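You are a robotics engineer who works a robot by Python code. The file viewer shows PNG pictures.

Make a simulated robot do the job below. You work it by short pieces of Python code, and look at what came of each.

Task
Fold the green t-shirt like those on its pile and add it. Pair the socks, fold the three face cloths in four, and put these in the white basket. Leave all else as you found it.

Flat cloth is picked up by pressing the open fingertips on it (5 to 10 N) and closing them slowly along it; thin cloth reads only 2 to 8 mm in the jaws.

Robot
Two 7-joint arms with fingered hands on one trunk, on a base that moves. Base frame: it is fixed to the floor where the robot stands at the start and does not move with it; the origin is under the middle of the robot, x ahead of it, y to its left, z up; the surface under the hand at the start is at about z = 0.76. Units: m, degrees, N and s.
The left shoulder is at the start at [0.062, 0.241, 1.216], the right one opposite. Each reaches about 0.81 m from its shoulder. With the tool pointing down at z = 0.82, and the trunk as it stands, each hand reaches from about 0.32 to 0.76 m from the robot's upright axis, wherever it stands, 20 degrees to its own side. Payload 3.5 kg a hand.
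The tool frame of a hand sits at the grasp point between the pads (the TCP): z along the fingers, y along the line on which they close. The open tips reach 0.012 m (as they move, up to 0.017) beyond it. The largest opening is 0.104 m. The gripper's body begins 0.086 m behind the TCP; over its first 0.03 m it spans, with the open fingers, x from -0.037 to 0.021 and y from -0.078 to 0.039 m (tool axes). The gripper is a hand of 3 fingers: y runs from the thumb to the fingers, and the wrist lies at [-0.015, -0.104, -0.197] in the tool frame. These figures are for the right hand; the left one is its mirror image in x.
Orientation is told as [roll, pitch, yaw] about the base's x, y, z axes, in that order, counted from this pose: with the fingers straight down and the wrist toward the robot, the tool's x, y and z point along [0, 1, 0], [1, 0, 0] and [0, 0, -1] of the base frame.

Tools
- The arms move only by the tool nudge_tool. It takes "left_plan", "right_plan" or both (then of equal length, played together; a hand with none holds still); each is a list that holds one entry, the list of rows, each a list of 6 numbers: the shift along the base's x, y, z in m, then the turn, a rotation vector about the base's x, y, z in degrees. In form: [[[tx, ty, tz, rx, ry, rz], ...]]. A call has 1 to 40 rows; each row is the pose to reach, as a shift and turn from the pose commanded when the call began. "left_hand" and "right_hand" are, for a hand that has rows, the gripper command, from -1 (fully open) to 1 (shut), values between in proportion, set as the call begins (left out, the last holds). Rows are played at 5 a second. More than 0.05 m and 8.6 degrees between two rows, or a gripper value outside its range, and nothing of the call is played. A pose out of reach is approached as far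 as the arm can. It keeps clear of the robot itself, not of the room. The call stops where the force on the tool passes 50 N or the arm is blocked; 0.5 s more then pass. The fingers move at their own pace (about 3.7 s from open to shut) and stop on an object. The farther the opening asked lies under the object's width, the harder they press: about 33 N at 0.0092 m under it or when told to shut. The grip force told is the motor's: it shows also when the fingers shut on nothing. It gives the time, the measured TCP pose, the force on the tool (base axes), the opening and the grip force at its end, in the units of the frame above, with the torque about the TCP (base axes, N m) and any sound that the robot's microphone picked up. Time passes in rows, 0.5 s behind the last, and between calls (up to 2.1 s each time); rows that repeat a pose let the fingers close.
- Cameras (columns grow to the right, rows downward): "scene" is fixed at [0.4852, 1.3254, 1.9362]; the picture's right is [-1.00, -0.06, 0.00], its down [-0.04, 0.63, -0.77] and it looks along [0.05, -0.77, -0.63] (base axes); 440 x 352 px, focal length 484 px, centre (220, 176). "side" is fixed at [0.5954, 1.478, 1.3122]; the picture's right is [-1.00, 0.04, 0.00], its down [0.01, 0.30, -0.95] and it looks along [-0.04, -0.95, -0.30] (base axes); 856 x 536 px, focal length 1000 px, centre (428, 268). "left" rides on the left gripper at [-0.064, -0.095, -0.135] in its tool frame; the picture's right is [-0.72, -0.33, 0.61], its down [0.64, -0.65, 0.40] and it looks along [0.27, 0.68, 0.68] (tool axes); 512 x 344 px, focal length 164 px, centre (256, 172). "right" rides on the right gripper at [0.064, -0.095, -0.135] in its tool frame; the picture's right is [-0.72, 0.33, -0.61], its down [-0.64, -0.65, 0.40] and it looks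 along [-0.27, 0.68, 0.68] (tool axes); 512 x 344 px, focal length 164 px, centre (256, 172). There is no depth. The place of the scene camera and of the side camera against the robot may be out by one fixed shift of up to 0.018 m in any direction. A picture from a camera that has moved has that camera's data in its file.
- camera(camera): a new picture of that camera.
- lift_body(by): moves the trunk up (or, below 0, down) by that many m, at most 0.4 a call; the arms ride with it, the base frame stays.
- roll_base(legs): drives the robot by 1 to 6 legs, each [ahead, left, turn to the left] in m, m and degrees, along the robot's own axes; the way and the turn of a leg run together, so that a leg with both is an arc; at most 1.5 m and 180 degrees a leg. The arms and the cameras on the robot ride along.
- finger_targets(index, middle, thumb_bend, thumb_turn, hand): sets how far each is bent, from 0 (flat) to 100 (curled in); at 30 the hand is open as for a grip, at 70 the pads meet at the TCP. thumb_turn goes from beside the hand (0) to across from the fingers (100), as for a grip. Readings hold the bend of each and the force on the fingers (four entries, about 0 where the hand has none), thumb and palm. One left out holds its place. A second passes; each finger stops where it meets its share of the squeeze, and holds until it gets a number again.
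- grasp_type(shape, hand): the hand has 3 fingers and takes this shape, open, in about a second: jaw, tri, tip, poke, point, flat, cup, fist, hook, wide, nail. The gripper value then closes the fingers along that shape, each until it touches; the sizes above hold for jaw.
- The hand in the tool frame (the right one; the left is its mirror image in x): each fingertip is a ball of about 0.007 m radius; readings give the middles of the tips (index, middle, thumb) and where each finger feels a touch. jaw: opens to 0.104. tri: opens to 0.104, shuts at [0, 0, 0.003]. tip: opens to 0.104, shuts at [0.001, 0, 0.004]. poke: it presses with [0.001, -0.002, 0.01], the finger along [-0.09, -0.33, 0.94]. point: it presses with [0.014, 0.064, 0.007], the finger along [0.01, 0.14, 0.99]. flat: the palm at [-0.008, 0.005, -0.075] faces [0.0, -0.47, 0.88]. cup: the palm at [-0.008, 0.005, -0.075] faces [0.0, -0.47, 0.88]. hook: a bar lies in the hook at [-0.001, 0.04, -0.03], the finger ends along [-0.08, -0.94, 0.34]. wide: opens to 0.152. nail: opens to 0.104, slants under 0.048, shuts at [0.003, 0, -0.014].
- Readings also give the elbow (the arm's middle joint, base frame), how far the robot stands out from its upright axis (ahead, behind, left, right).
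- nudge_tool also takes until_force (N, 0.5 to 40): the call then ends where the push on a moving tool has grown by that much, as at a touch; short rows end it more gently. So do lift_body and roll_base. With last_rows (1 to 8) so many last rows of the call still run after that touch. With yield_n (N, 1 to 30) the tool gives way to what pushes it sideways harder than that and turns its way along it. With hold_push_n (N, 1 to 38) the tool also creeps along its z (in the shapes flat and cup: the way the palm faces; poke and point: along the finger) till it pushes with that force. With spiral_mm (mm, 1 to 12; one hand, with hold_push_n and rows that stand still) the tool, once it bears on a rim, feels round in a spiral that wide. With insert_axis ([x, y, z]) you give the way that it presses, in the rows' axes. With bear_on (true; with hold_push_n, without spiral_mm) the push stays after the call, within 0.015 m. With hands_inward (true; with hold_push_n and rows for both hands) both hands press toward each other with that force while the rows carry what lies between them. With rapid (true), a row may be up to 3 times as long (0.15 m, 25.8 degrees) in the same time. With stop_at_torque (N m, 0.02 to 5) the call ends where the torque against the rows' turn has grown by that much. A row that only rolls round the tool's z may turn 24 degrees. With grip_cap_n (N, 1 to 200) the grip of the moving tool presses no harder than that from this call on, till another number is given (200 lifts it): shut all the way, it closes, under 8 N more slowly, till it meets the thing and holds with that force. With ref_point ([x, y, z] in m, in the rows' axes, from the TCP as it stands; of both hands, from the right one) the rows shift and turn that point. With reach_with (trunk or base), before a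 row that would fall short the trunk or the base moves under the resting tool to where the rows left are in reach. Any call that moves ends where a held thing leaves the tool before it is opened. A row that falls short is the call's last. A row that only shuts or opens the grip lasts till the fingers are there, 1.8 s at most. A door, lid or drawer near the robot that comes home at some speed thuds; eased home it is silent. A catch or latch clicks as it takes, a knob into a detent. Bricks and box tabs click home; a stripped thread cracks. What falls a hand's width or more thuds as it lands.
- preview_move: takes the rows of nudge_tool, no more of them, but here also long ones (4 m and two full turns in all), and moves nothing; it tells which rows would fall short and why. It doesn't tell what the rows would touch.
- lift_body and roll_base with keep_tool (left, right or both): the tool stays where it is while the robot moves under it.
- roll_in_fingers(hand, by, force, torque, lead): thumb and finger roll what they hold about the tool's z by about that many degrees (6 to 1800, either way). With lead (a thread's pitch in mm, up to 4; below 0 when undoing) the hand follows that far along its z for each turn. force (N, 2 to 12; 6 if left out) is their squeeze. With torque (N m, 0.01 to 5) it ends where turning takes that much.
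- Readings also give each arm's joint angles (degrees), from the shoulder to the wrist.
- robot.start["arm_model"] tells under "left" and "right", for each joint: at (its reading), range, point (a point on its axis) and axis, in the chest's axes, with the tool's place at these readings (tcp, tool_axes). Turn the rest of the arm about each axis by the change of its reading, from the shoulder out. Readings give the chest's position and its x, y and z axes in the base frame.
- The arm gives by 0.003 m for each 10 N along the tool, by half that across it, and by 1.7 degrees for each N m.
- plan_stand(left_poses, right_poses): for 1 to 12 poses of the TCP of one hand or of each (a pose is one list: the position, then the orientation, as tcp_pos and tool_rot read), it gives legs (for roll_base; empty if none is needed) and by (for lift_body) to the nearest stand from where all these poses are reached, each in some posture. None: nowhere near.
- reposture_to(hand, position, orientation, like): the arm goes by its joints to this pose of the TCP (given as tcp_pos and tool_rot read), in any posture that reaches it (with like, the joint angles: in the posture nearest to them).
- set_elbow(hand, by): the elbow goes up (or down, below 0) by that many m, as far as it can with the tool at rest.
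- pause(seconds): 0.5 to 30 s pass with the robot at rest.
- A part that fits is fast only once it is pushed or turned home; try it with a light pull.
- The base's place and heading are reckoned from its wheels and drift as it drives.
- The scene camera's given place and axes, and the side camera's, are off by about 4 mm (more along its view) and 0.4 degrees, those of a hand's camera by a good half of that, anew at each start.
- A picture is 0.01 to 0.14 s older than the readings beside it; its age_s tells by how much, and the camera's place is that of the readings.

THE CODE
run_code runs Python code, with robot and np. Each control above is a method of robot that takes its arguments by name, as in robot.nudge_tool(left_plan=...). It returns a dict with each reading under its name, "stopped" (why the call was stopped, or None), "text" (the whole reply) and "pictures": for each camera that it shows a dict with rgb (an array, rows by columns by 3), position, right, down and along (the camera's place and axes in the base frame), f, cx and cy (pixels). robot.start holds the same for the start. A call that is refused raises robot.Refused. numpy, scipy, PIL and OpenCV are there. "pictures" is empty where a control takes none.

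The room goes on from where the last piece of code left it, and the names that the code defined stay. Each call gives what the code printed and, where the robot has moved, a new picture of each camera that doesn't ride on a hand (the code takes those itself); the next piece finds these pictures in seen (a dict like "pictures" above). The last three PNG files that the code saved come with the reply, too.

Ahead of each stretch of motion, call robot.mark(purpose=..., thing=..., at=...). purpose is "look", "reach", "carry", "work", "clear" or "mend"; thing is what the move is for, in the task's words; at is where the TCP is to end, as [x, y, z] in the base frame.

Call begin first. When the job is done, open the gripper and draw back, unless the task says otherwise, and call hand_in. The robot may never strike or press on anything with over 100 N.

Request:
begin()

```text
The code runs in /workdir/runs/start0.
clock: 0.0
left_tcp_pos: [0.3724, 0.1707, 0.9158]
left_tool_rot: [0.0, 0.0, -0.1]
left_contact_force: [0.0, 0.0, 0.0]
left_ft_torque: [0.0, 0.0, 0.0]
left_gripper_width: 0.1036
left_gripper_force: 0.1
left_shape: jaw
left_bend: [30.0, 30.0, 30.0, 97.0]
left_finger forces: [0.0, 0.0, 0.0, 0.0, 0.0, 0.0]
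left_fingertips: [[-0.0059, 0.0577, 0.0034], [0.011, 0.059, 0.004], [0.0007, -0.059, 0.0024]]
left_joint angles: [6.7, 7.6, -18.2, 143.7, -5.2, -106.2, 17.6]
left_elbow: [0.089, 0.272, 0.915]
right_tcp_pos: [0.4488, -0.1466, 0.8881]
right_tool_rot: [0.0, 0.1, 0.1]
right_contact_force: [0.0, 0.0, 0.0]
right_ft_torque: [0.0, 0.0, 0.0]
right_gripper_width: 0.1036
right_gripper_force: 0.1
right_shape: jaw
right_bend: [30.0, 30.0, 30.0, 97.0]
right_finger forces: [0.0, 0.0, 0.0, 0.0, 0.1, 0.0]
right_fingertips: [[0.006, 0.0578, 0.0029], [-0.011, 0.0585, 0.0045], [-0.0002, -0.0589, 0.0018]]
right_joint angles: [20.2, 14.2, -26.8, 124.7, 1.3, -97.4, 30.2]
right_elbow: [0.156, -0.302, 0.934]
trunk travel left (down, up): [-0.312, 0.442]
robot x, y, heading: [0.0016, 0.0013, 0.1]
stands out: [0.52, 0.24, 0.33, 0.37]
chest position: [0.0424, 0.0, 1.218]
chest axes: [[0.993, 0.0, -0.1179], [0.0, 1.0, 0.0], [0.1179, 0.0, 0.993]]
at 0 s; pictures: scene, side
```

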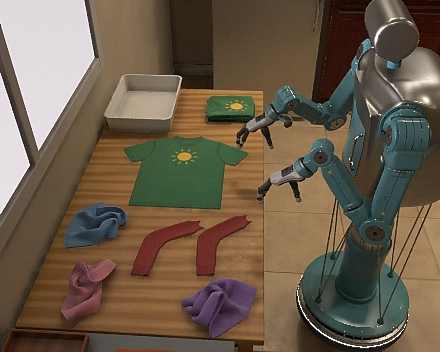

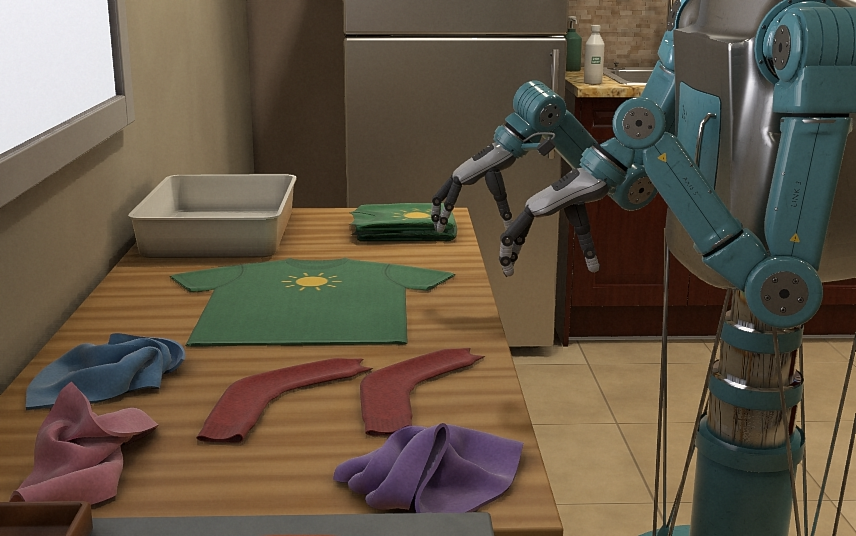

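```python
import numpy as np, cv2
from PIL import Image
print(robot.start.keys())
P=robot.start['pictures']
for k,v in P.items():
    print(k,{a:(b if a!='rgb' else b.shape) for a,b in v.items()})
def up(img,f,name,box=None):
    if box: img=img[box[1]:box[3],box[0]:box[2]]
    im=cv2.resize(img,None,fx=f,fy=f,interpolation=cv2.INTER_CUBIC)
    Image.fromarray(im).save(name)
up(P['scene']['rgb'],4,'scene.png',(0,50,300,352))
l=robot.camera(camera='left'); r=robot.camera(camera='right')
print(l.keys(), l['text'])
up(l['pictures']['left']['rgb'],2.5,'l.png'); up(r['pictures']['right']['rgb'],2.5,'r.png')
print(robot.start['arm_model'])
```

```text
dict_keys(['stopped', 'text', 'clock', 'left_tcp_pos', 'left_tool_rot', 'left_contact_force', 'left_ft_torque', 'left_gripper_width', 'left_gripper_force', 'left_shape', 'left_bend', 'left_finger forces', 'left_fingertips', 'left_joint angles', 'left_elbow', 'right_tcp_pos', 'right_tool_rot', 'right_contact_force', 'right_ft_torque', 'right_gripper_width', 'right_gripper_force', 'right_shape', 'right_bend', 'right_finger forces', 'right_fingertips', 'right_joint angles', 'right_elbow', 'trunk travel left (down, up)', 'robot x, y, heading', 'stands out', 'chest position', 'chest axes', 'pictures', 'arm_model'])
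scene {'position': array([0.4852, 1.3254, 1.9362]), 'right': array([-0.9983, -0.0585,  0.    ]), 'down': array([-0.0371,  0.6334, -0.7729]), 'along': array([ 0.0452, -0.7716, -0.6345]), 'f': 483.6, 'cx': 220.0, 'cy': 176.0, 'age_s': 0.056, 'rgb': (352, 440, 3)}
right {'position': array([ 0.354 , -0.0826,  1.0238]), 'right': array([ 0.3285, -0.7186,  0.6131]), 'down': array([-0.652 , -0.6421, -0.4033]), 'along': array([ 0.6834, -0.2673, -0.6794]), 'f': 164.3, 'cx': 256.0, 'cy': 172.0, 'age_s': 0.037, 'rgb': (344, 512, 3)}
left {'position': array([0.2778, 0.107 , 1.0517]), 'right': array([-0.3261, -0.7187, -0.614 ]), 'down': array([-0.6523,  0.6412, -0.4042]), 'along': array([ 0.6842,  0.2687, -0.678 ]), 'f': 164.3, 'cx': 256.0, 'cy': 172.0, 'age_s': 0.048, 'rgb': (344, 512, 3)}
side {'position': array([0.5954, 1.478 , 1.3122]), 'right': array([-0.9991,  0.0427,  0.    ]), 'down': array([ 0.0127,  0.297 , -0.9548]), 'along': array([-0.0408, -0.9539, -0.2972]), 'f': 1000.2, 'cx': 428.0, 'cy': 268.0, 'age_s': 0.077, 'rgb': (536, 856, 3)}
dict_keys(['stopped', 'text', 'taken', 'pictures']) taken
{'left': {'at': [6.7, 7.64, -18.25, 143.72, -5.24, -106.19, 17.58], 'range': [[-66.0, 170.0], [-23.0, 147.0], [-147.0, 147.0], [2.0, 144.0], [-164.0, 164.0], [-115.0, 115.0], [-172.0, 172.0]], 'point': [[0.02, 0.1735, 0.0], [0.02, 0.2405, 0.0], [0.0305, 0.2526, -0.0891], [0.0821, 0.2717, -0.2949], [0.1477, 0.2409, -0.2356], [0.2363, 0.1858, -0.0776], [0.2743, 0.1858, -0.1173]], 'axis': [[0.0, -1.0, 0.0], [0.9932, 0.0, 0.1167], [-0.1157, -0.133, 0.9843], [-0.2963, -0.9413, -0.162], [-0.4677, 0.2908, -0.8347], [-0.219, -0.953, -0.2094], [-0.6919, 0.0004, 0.722]], 'slides': [False, False, False, False, False, False, False], 'tcp': [0.3633, 0.1707, -0.2612], 'tool_axes': [[0.0009, 1.0, 0.0004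], [0.993, -0.001, 0.1181], [0.1181, 0.0003, -0.993]]}, 'right': {'at': [20.16, 14.23, -26.8, 124.71, 1.26, -97.42, 30.16], 'range': [[-66.0, 170.0], [-23.0, 147.0], [-147.0, 147.0], [2.0, 144.0], [-164.0, 164.0], [-115.0, 115.0], [-172.0, 172.0]], 'point': [[0.02, -0.1735, 0.0], [0.02, -0.2405, 0.0], [0.0502, -0.2628, -0.0823], [0.1459, -0.3021, -0.2686], [0.2154, -0.2563, -0.2257], [0.3157, -0.1618, -0.0959], [0.3537, -0.1617, -0.1357]], 'axis': [[0.0, -1.0, 0.0], [-0.9388, 0.0, -0.3446], [0.334, -0.2458, -0.9099], [0.3476, -0.8652, 0.3614], [0.53, 0.4993, 0.6854], [0.3646, -0.864, 0.3474], [0.6907, 0.0007, -0.7231]], 'slides': [False, False, False, False, False, False, False], 'tcp': [0.4424, -0.1466, -0.2797], 'tool_axes': [[-0.0014, 1.0, -0.0003], [0.9932, 0.0015, 0.1165], [0.1165, -0.0002, -0.9932]]}}
at 0 s; pictures: scene.png, l.png, r.png
```

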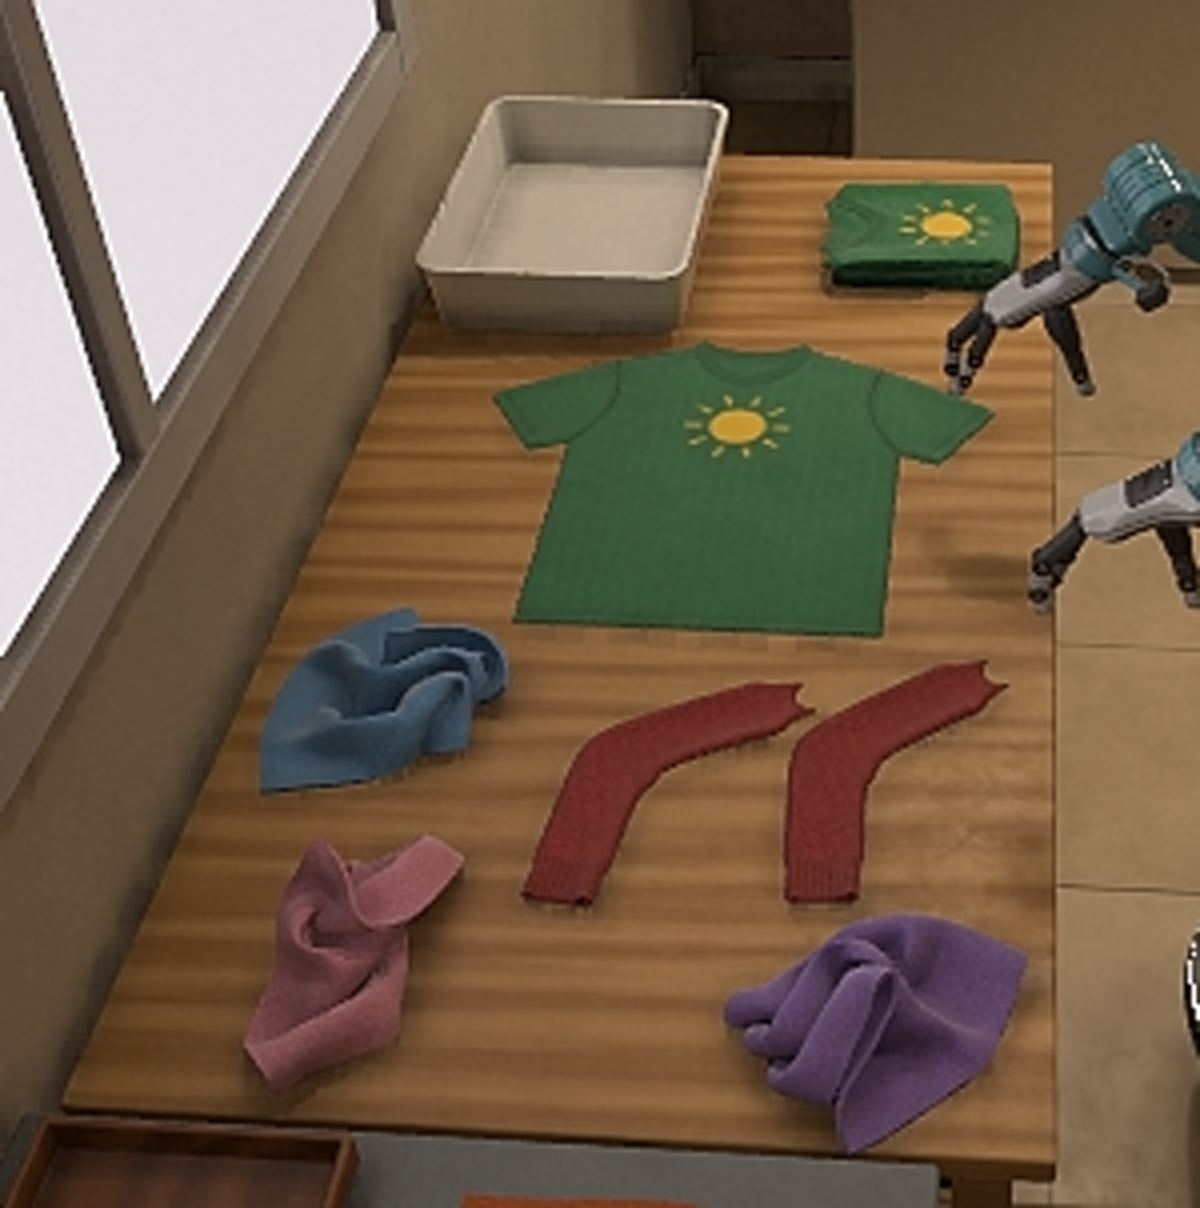

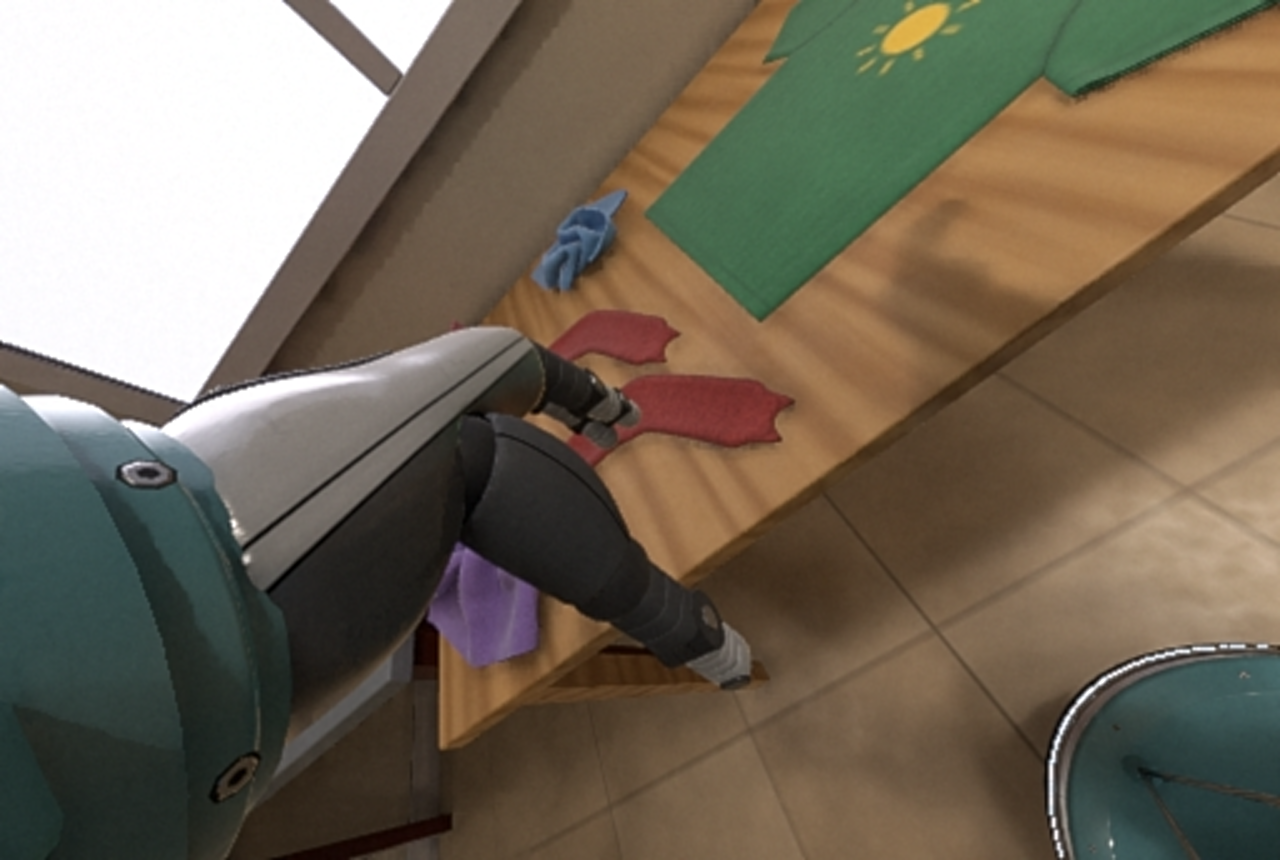

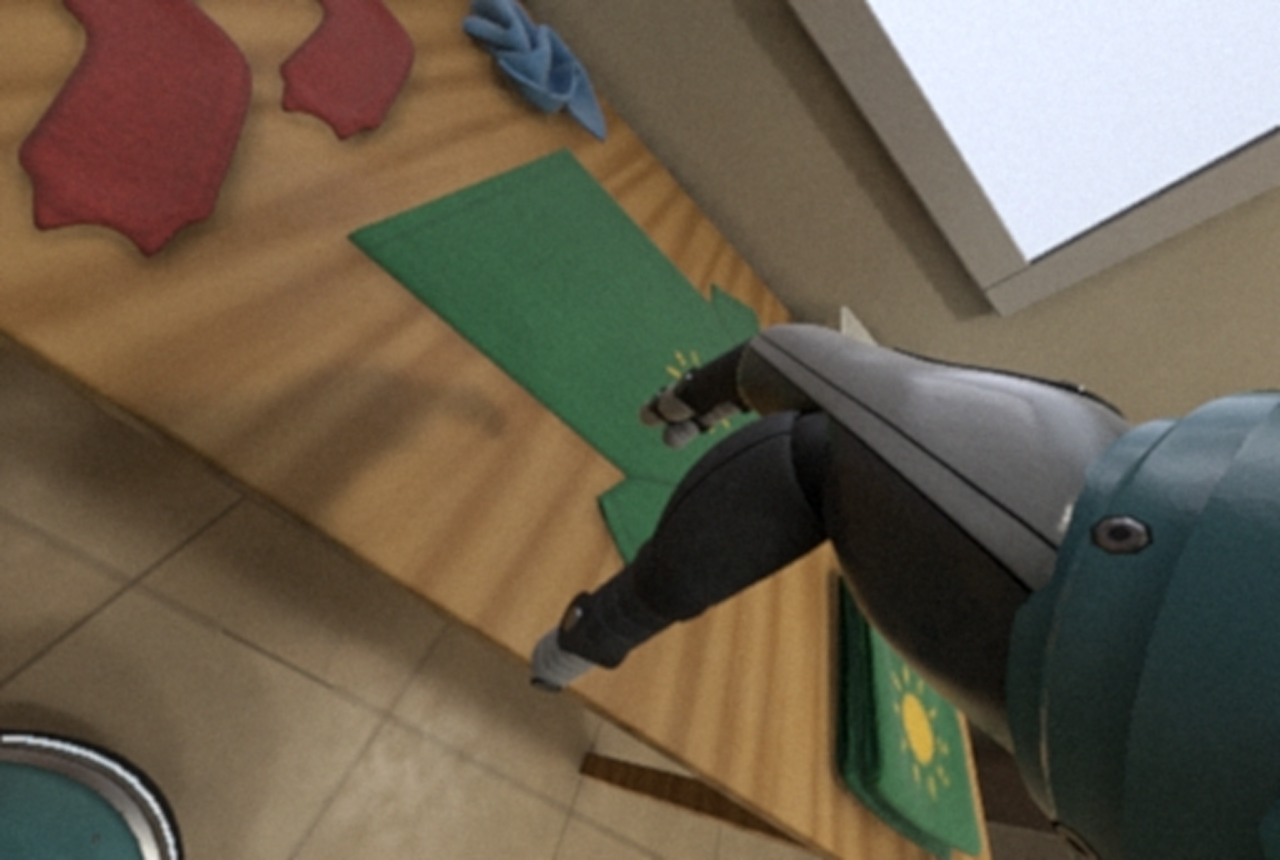

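```python
from PIL import ImageDraw
def ray(c,u,v):
    d=c['along']+c['right']*(u-c['cx'])/c['f']+c['down']*(v-c['cy'])/c['f']; return d/np.linalg.norm(d)
def bp(c,u,v,z=0.76):
    d=ray(c,u,v); return c['position']+d*(z-c['position'][2])/d[2]
def pj(c,p):
    p=np.asarray(p,float)-c['position']; zz=p@c['along']
    return np.stack([c['cx']+c['f']*(p@c['right'])/zz, c['cy']+c['f']*(p@c['down'])/zz],-1)
def ortho(c,xr,yr,z=0.76,s=1000,name=None,grid=0.1,pts=None):
    # picture: up=+x, left=+y
    H=int((xr[1]-xr[0])*s); W=int((yr[1]-yr[0])*s)
    X=xr[1]-(np.arange(H)+.5)/s; Y=yr[1]-(np.arange(W)+.5)/s
    XX,YY=np.meshgrid(X,Y,indexing='ij')
    Pw=np.stack([XX,YY,np.full_like(XX,z)],-1)
    uv=pj(c,Pw); bad=((Pw-c['position'])@c['along'])<0.01
    uv[bad]=-10
    im=cv2.remap(c['rgb'],(uv[...,0]-.5).astype('f4'),(uv[...,1]-.5).astype('f4'),cv2.INTER_CUBIC)
    raw=im.copy()
    I=Image.fromarray(im); d=ImageDraw.Draw(I,'RGBA')
    if grid:
        for x in np.arange(np.ceil(xr[0]/grid)*grid,xr[1],grid):
            r=(xr[1]-x)*s; d.line([(0,r),(W,r)],fill=(255,255,255,70)); d.text((2,r),f'{x:.2f}',fill=(255,255,0))
        for y in np.arange(np.ceil(yr[0]/grid)*grid,yr[1],grid):
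            r=(yr[1]-y)*s; d.line([(r,0),(r,H)],fill=(255,255,255,70)); d.text((r+2,2),f'{y:.2f}',fill=(255,255,0))
    if pts is not None:
        for p in pts:
            a=(yr[1]-p[1])*s; b=(xr[1]-p[0])*s; d.ellipse([a-3,b-3,a+3,b+3],outline=(0,255,255))
    if name: I.save(name)
    return raw
ortho(P['scene'],(0.3,1.15),(-0.9,0.8),name='o1.png')
ortho(P['side'],(0.3,1.15),(-0.9,0.8),name='o2.png')
up(P['side']['rgb'],7,'pile.png',(330,180,490,260))
```

```text
at 0 s; pictures: o1.png, o2.png, pile.png
```

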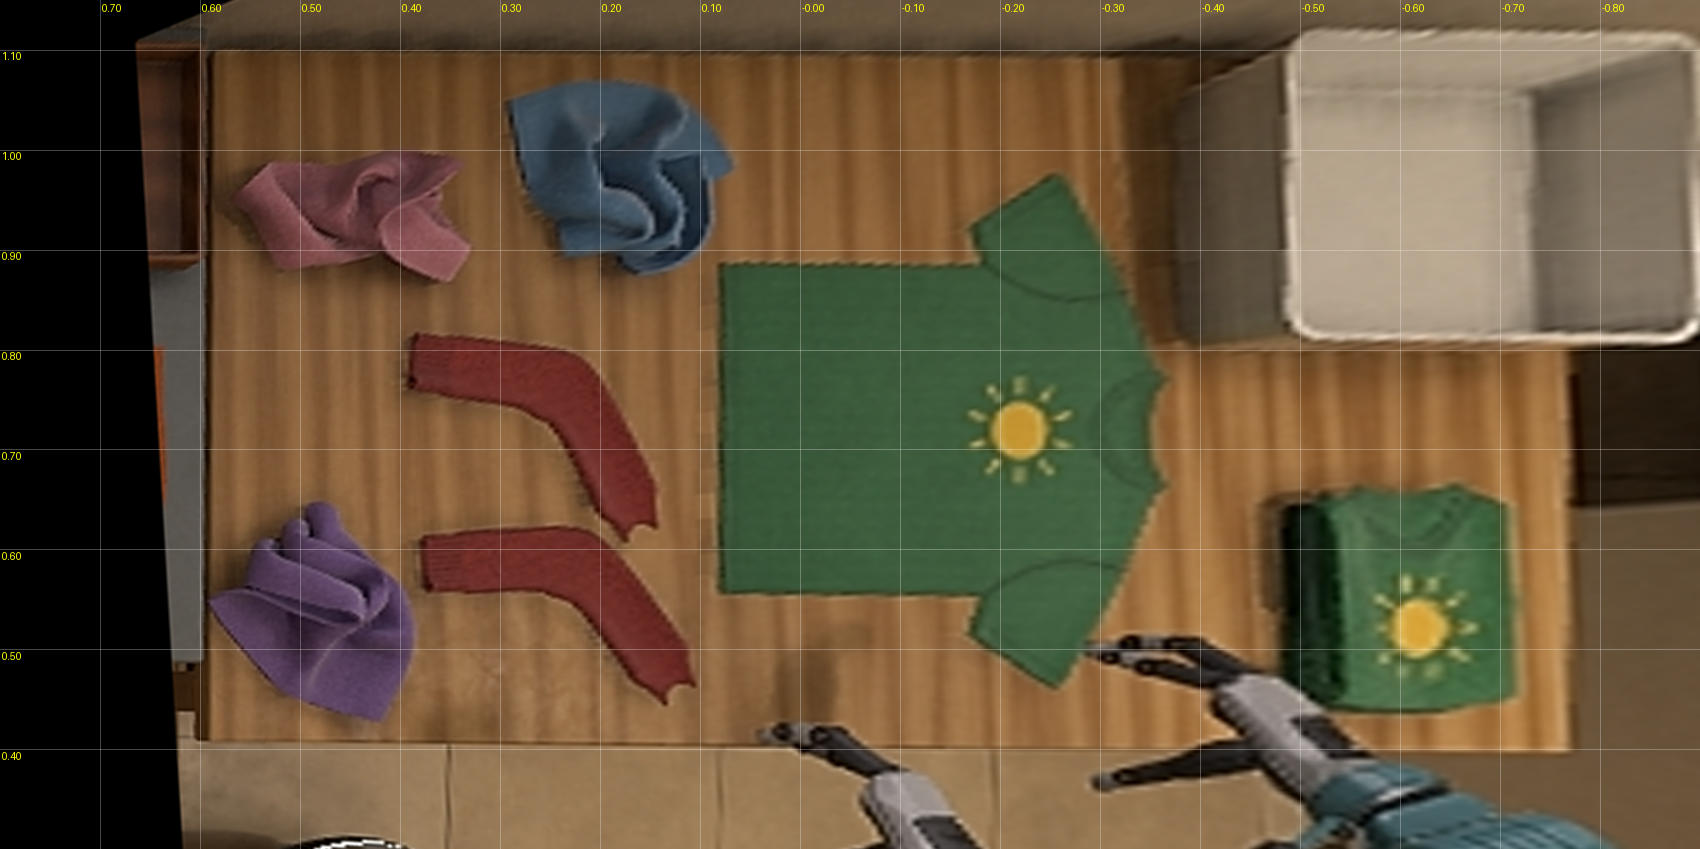

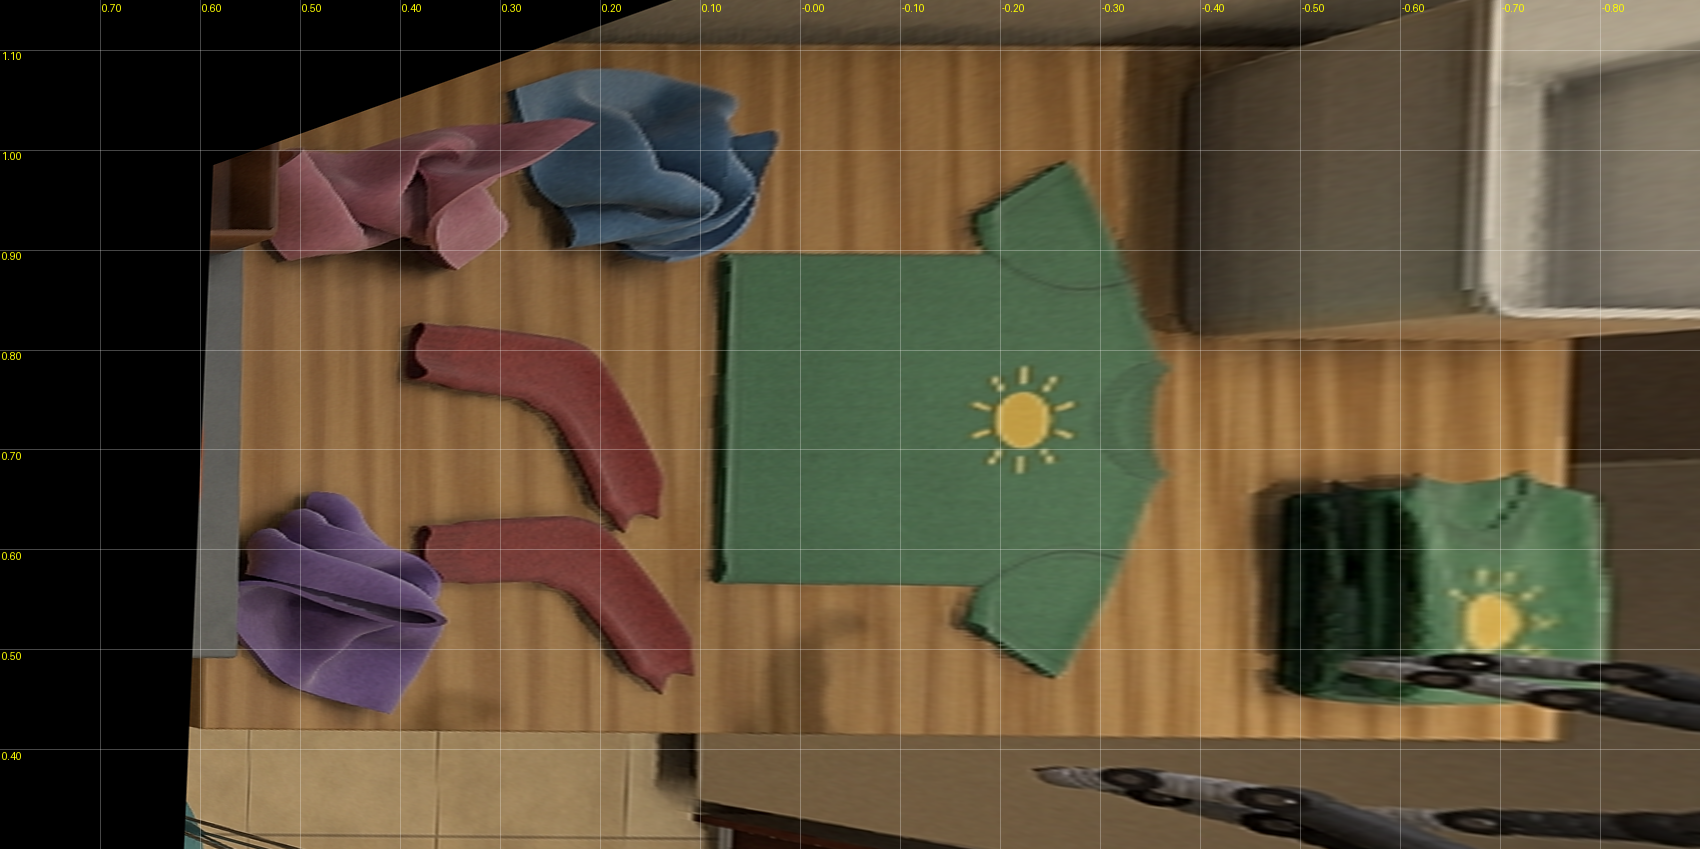

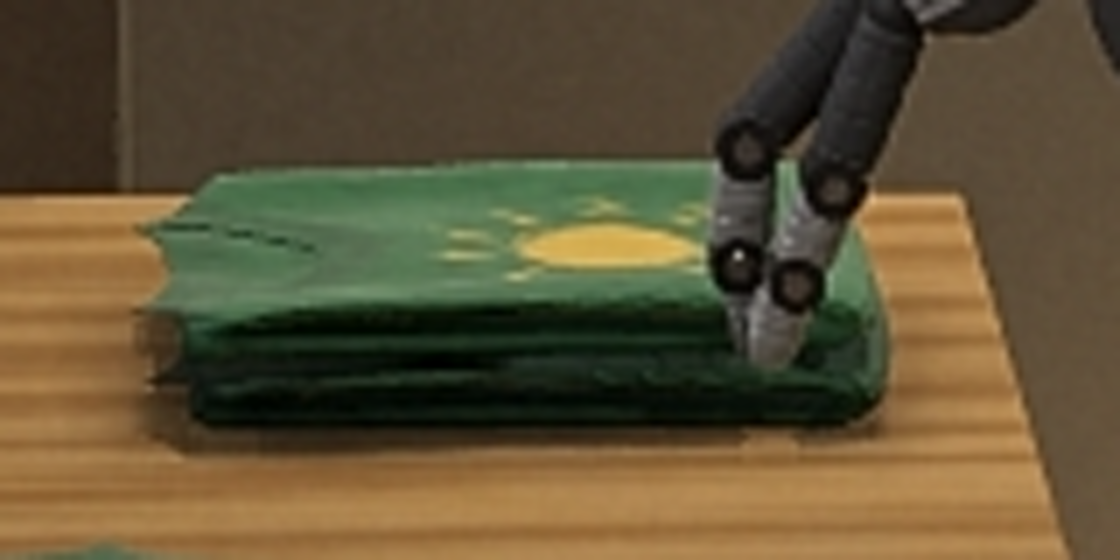

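```python
L0=l['pictures']['left']; R0=r['pictures']['right']
a=ortho(L0,(0.3,1.15),(-0.8,0.7),name='o1.png')
b=ortho(R0,(0.3,1.15),(-0.8,0.7),name='o2.png')
up(P['side']['rgb'],4,'hem.png',(150,240,490,370))
```

```text
at 0 s; pictures: o1.png, o2.png, hem.png
```

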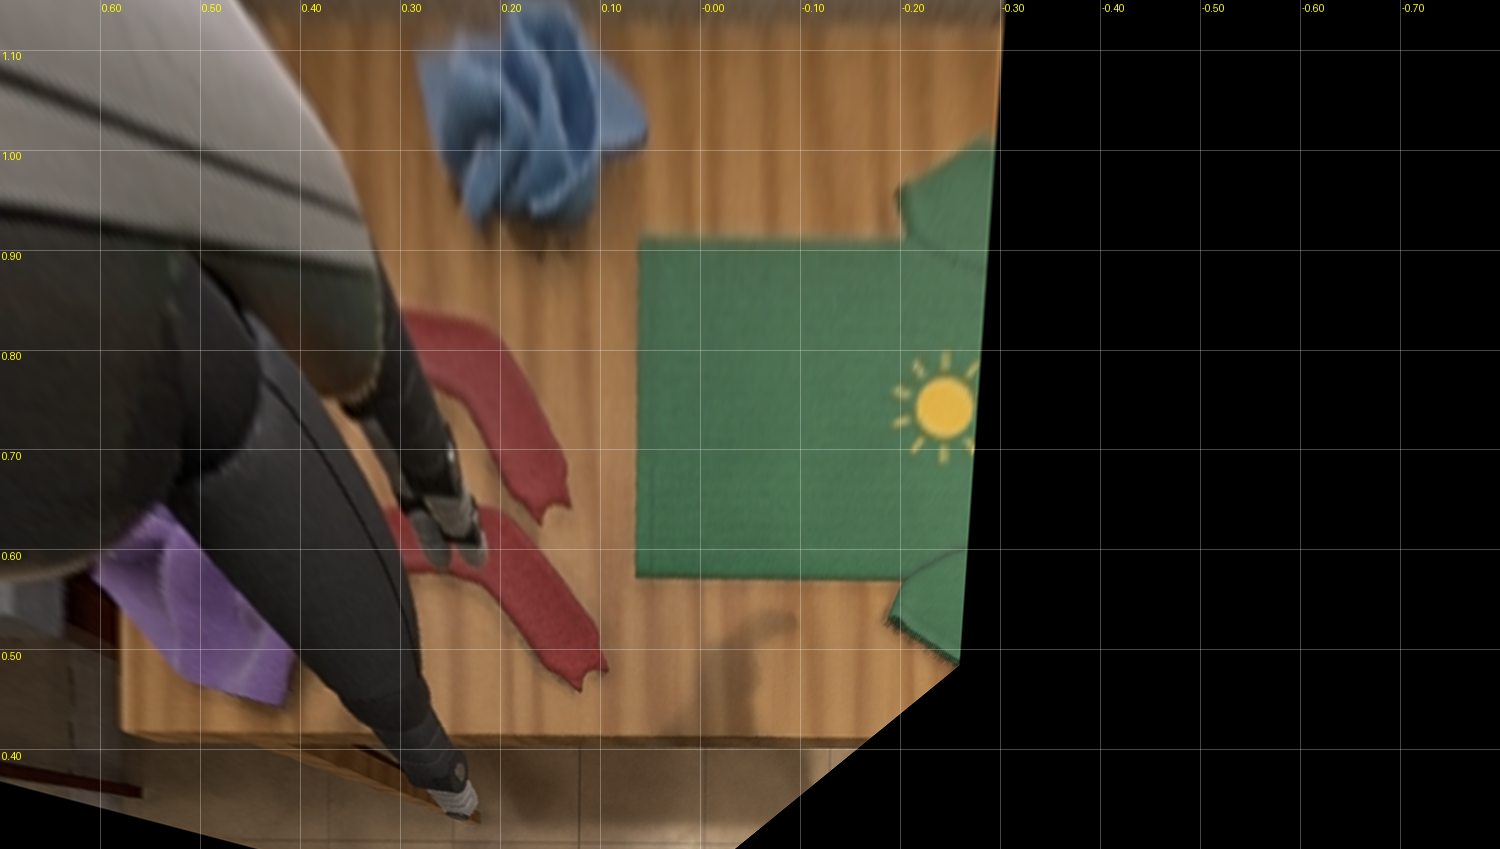

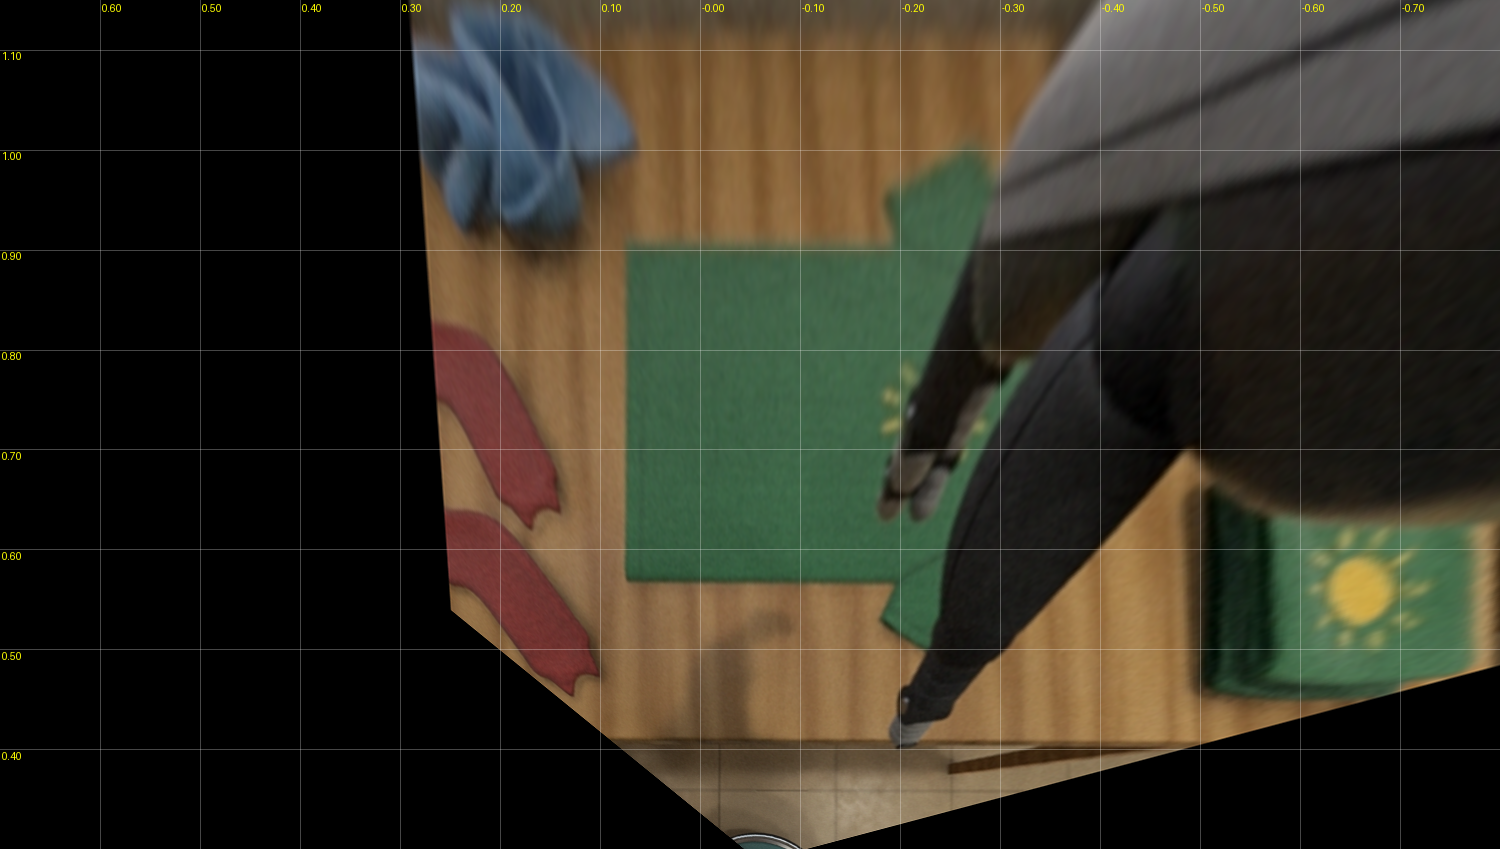

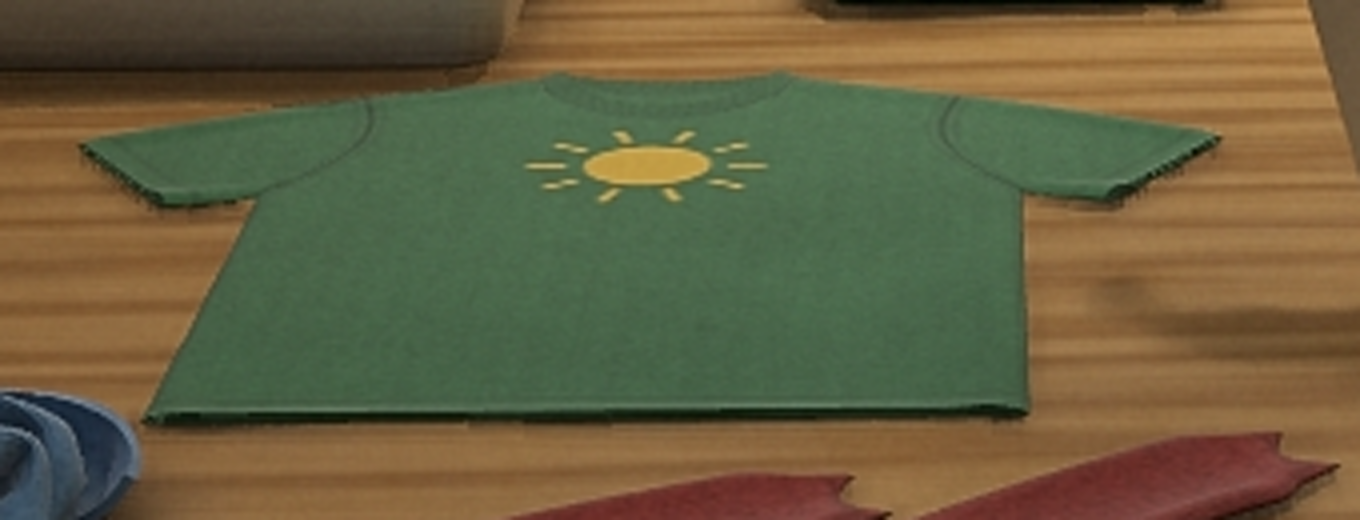

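```python
from scipy.optimize import least_squares
from scipy.spatial.transform import Rotation as Rot
cams={'scene':P['scene'],'side':P['side'],'L':L0,'R':R0}
y0={'scene':.8,'side':.8,'L':.7,'R':.7}
obs={'scene':{'hn':(720,592),'hf':(720,264),'sun':(1020,430),'a1':(666,704),'a2':(694,685),'b1':(626,542),'b2':(656,525),'ap':(980,596),'psun':(1417,628),'apf':(982,265)},
'side':{'hn':(720,581),'hf':(725,254),'sun':(1022,420),'a1':(661,693),'a2':(692,673),'b1':(624,531),'b2':(659,517),'ap':(985,586),'psun':(1491,622),'apf':(985,255)},
'L':{'hn':(636,577),'hf':(639,233),'sun':(944,407),'a1':(580,691),'a2':(608,670),'b1':(541,526),'b2':(570,507),'ap':(902,581),'apf':(906,239)},
'R':{'hn':(626,581),'hf':(627,241),'a1':(573,696),'a2':(600,676),'b1':(531,530),'b2':(560,512),'ap':(894,583),'psun':(1360,591),'apf':(893,244)}}
pix={c:{k:pj(cams[c],[1.15-v[1]/1000,y0[c]-v[0]/1000,.76]) for k,v in o.items()} for c,o in obs.items()}
names=list(obs['scene'])
def adj(c,d):
    R=Rot.from_rotvec(d[3:]); o=dict(c); o['position']=c['position']+d[:3]
    for k in('right','down','along'): o[k]=R.apply(c[k])
    return o
def res(x):
    sh=x[:3]; out=list(sh/0.01); pts=x[27:].reshape(-1,3)
    for i,c in enumerate(cams):
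        d=x[3+6*i:9+6*i].copy(); s=1 if i<2 else .55
        out+=list(d[:3]/(0.003*s))+list(d[3:]/np.radians(.3*s))
        if i<2: d[:3]+=sh
        cc=adj(cams[c],d)
        for k,uv in pix[c].items(): out+=list((pj(cc,pts[names.index(k)])-uv)/0.6)
    return out
x0=np.r_[np.zeros(27),np.array([bp(cams['scene'],*pix['scene'][k]) for k in names]).ravel()]
s=least_squares(res,x0); x=s.x
print(s.cost,x[:3].round(4)); print(x[3:27].reshape(4,6).round(4))
for k,p in zip(names,x[27:].reshape(-1,3)): print(k,p.round(4))
DC={'scene':x[3:9]+np.r_[x[:3],0,0,0],'side':x[9:15]+np.r_[x[:3],0,0,0]}
SC=adj(P['scene'],DC['scene']); SD=adj(P['side'],DC['side'])
im=P['side']['rgb'].copy(); im=cv2.resize(im,None,fx=4,fy=4,interpolation=cv2.INTER_CUBIC)
def Rtool(rot): return (Rot.from_euler('xyz',rot,degrees=True).as_matrix())@np.array([[0,1,0],[1,0,0],[0,0,-1.]]).T
for h in('left','right'):
    for t in robot.start[h+'_fingertips']:
        p=np.array(robot.start[h+'_tcp_pos'])+Rtool(robot.start[h+'_tool_rot'])@np.array(t)
        cv2.circle(im,tuple((pj(SD,p)*4).astype(int)),5,(255,0,0),1)
Image.fromarray(im[600:1200,1600:2600]).save('tips.png')
for X in (0.65,0.8,0.9,1.0,1.05):
    print(X,robot.plan_stand(left_poses=[[X,0.05,0.77,0,0,0]],right_poses=[[X,-0.3,0.77,0,0,0]])['text'])
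```

```text
7.661075651824685 [ 0.0011 -0.0089  0.0063]
[[ 0.001  -0.001  -0.0002 -0.001  -0.0043 -0.0002]
 [-0.0008  0.0002  0.0008 -0.0007  0.0009 -0.002 ]
 [-0.0012  0.0013  0.     -0.0001  0.0014  0.0026]
 [ 0.0011 -0.0011 -0.0002 -0.001  -0.0007 -0.0022]]
hn [0.5653 0.0678 0.7667]
hf [0.8931 0.0658 0.7681]
sun [ 0.7264 -0.2297  0.769 ]
a1 [0.4537 0.1214 0.7648]
a2 [0.4732 0.0942 0.7662]
b1 [0.6159 0.1612 0.7656]
b2 [0.6306 0.1313 0.7678]
ap [ 0.5605 -0.1915  0.7685]
psun [ 0.5277 -0.5732  0.8009]
apf [ 0.8913 -0.1932  0.7684]
0.65 legs: []
by: -0.2
0.8 legs: [[0.15, 0.0, 0.0]]
by: -0.2
0.9 legs: [[0.3, 0.0, 0.0]]
by: -0.1
1.0 legs: [[0.3, -0.15, 0.0]]
by: -0.1
1.05 legs: None
by: None
at 0 s; pictures: scene, side, tips.png
```

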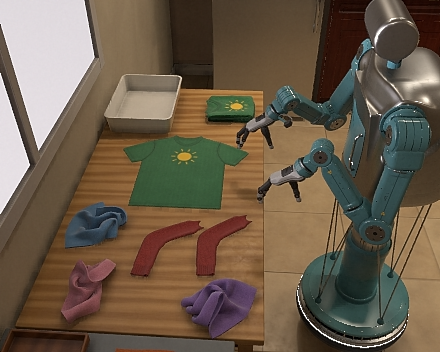

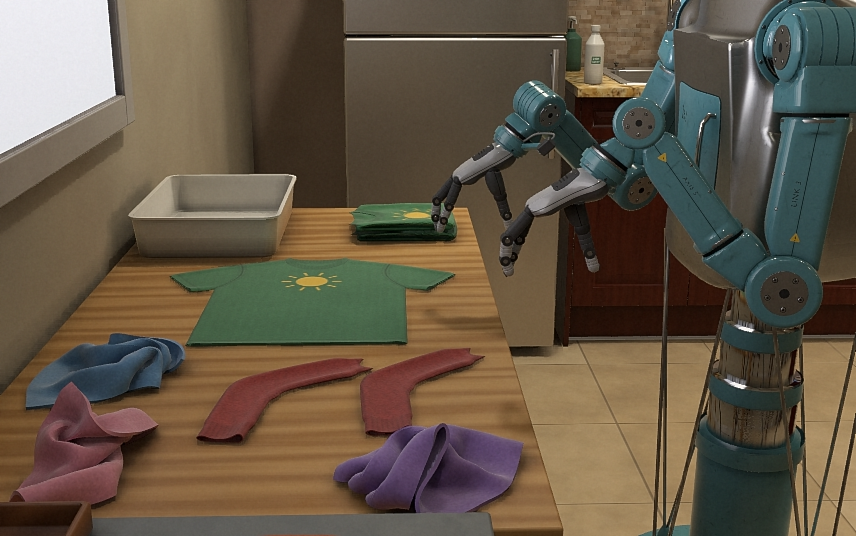

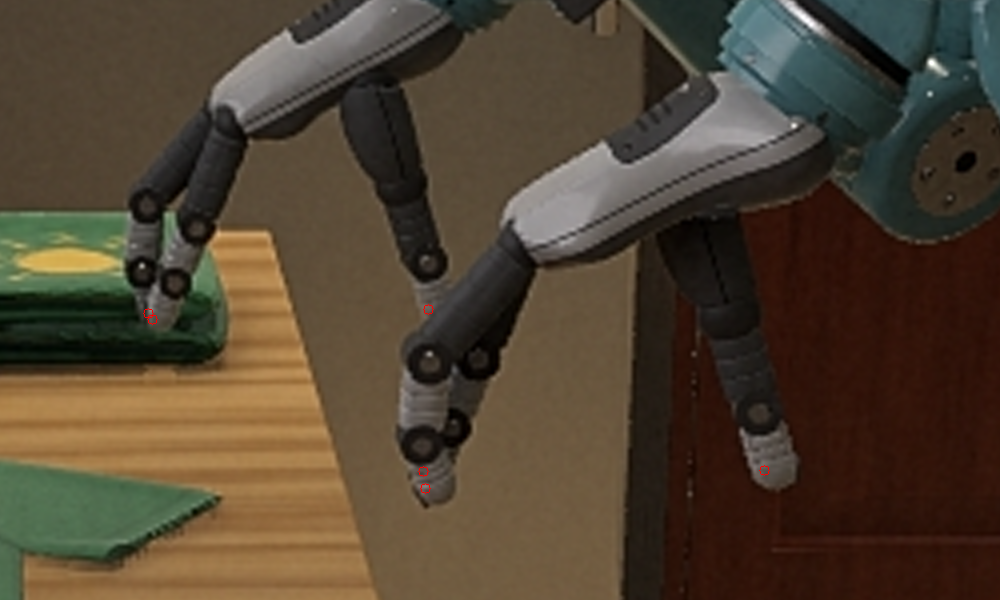

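```python
import time
for k in DC: DC[k][0]+=0.002
AM=robot.start['arm_model']
B0=np.array([[0,1,0],[1,0,0],[0,0,-1.]]).T
def fk(h,q):
    m=AM[h]; R=np.eye(3); t=np.zeros(3); pts=[]
    for i in range(7):
        p=np.array(m['point'][i]); a=np.array(m['axis'][i]); a=a/np.linalg.norm(a)
        Ri=Rot.from_rotvec(a*np.radians(q[i]-m['at'][i])).as_matrix()
        pts.append(R@p+t)
        t=t+R@(p-Ri@p); R=R@Ri
    return R@np.array(m['tcp'])+t, R@np.array(m['tool_axes']).T, np.array(pts)
def ik(h,pos,Rm,base=(0,0,0),dz=0,q0=None,chest=None):
    Rb=Rot.from_euler('z',base[2],degrees=True).as_matrix()
    Rc=Rb@np.array(robot.start['chest axes']).T; pc=Rb@np.array([0.0424,0,1.218+dz])+np.array([base[0],base[1],0])
    if chest is not None: pc,Rc=chest
    pl=Rc.T@(np.array(pos)-pc); Rl=Rc.T@Rm
    rg=np.array(AM[h]['range']); q0=np.clip(np.array(AM['right']['at'] if h=='right' else [20,14,-26,124,-1,-97,30]) if q0 is None else q0,rg[:,0]+1,rg[:,1]-1)
    def f(q):
        p,R,_=fk(h,q); return np.r_[(p-pl)*1000,Rot.from_matrix(R@Rl.T).as_rotvec()*200,(q-q0)*0.003]
    s=least_squares(f,q0,bounds=(rg[:,0],rg[:,1]))
    p,R,pts=fk(h,s.x)
    return s.x.round(0),round(float(np.linalg.norm(s.fun[:6])),1),(Rc@pts[3]+pc).round(2)
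B=(0.21,-0.14,0)
for pos,rot in [([.814,-.335,.77],[0,0,0]),([.88,-.26,.77],[0,0,0]),([.85,-.335,1.13],[0,0,0]),([.87,-.335,1.13],[0,-25,0]),([.7,-.335,.95],[0,-25,0]),([.53,-.335,.78],[0,-25,0]),([.53,-.335,.78],[0,0,0])]:
    print(pos,rot,ik('right',pos,Rtool(rot),B), Rtool(rot)[:,2].round(2))
ortho(adj(P['scene'],DC['scene']),(0.4,1.05),(-0.45,0.15),z=0.768,s=1600,name='o1.png',grid=0.05)
ortho(adj(P['scene'],DC['scene']),(0.38,0.72),(-0.75,-0.42),z=0.801,s=2500,name='o2.png',grid=0.05)
```

```text
[0.814, -0.335, 0.77] [0, 0, 0] (array([ 36.,  11., -24.,  72.,   8., -60.,  21.]), 0.0, array([ 0.44, -0.43,  0.97])) [ 0.  0. -1.]
[0.88, -0.26, 0.77] [0, 0, 0] (array([ 56.,  -3., -27.,  34.,   3., -47.,  25.]), 0.0, array([ 0.51, -0.35,  1.04])) [ 0.  0. -1.]
[0.85, -0.335, 1.13] [0, 0, 0] (array([  75.,    8.,  -17.,   78.,   16., -106.,   15.]), 0.0, array([ 0.56, -0.41,  1.13])) [ 0.  0. -1.]
[0.87, -0.335, 1.13] [0, -25, 0] (array([ 60.,  13., -18.,  98.,   9., -85.,  20.]), 0.0, array([ 0.52, -0.44,  1.06])) [ 0.42  0.   -0.91]
[0.7, -0.335, 0.95] [0, -25, 0] (array([ 13.,  23., -21., 133.,  -5., -74.,  32.]), 0.0, array([ 0.33, -0.49,  0.94])) [ 0.42  0.   -0.91]
[0.53, -0.335, 0.78] [0, -25, 0] (array([-24.,  36., -35., 127., -53., -48.,  76.]), 0.0, array([ 0.16, -0.54,  0.99])) [ 0.42  0.   -0.91]
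[0.53, -0.335, 0.78] [0, 0, 0] (array([-14.,  28., -25., 133.,  -8., -71.,  39.]), 0.0, array([ 0.2 , -0.51,  0.95])) [ 0.  0. -1.]
at 0 s; pictures: o1.png, o2.png
```

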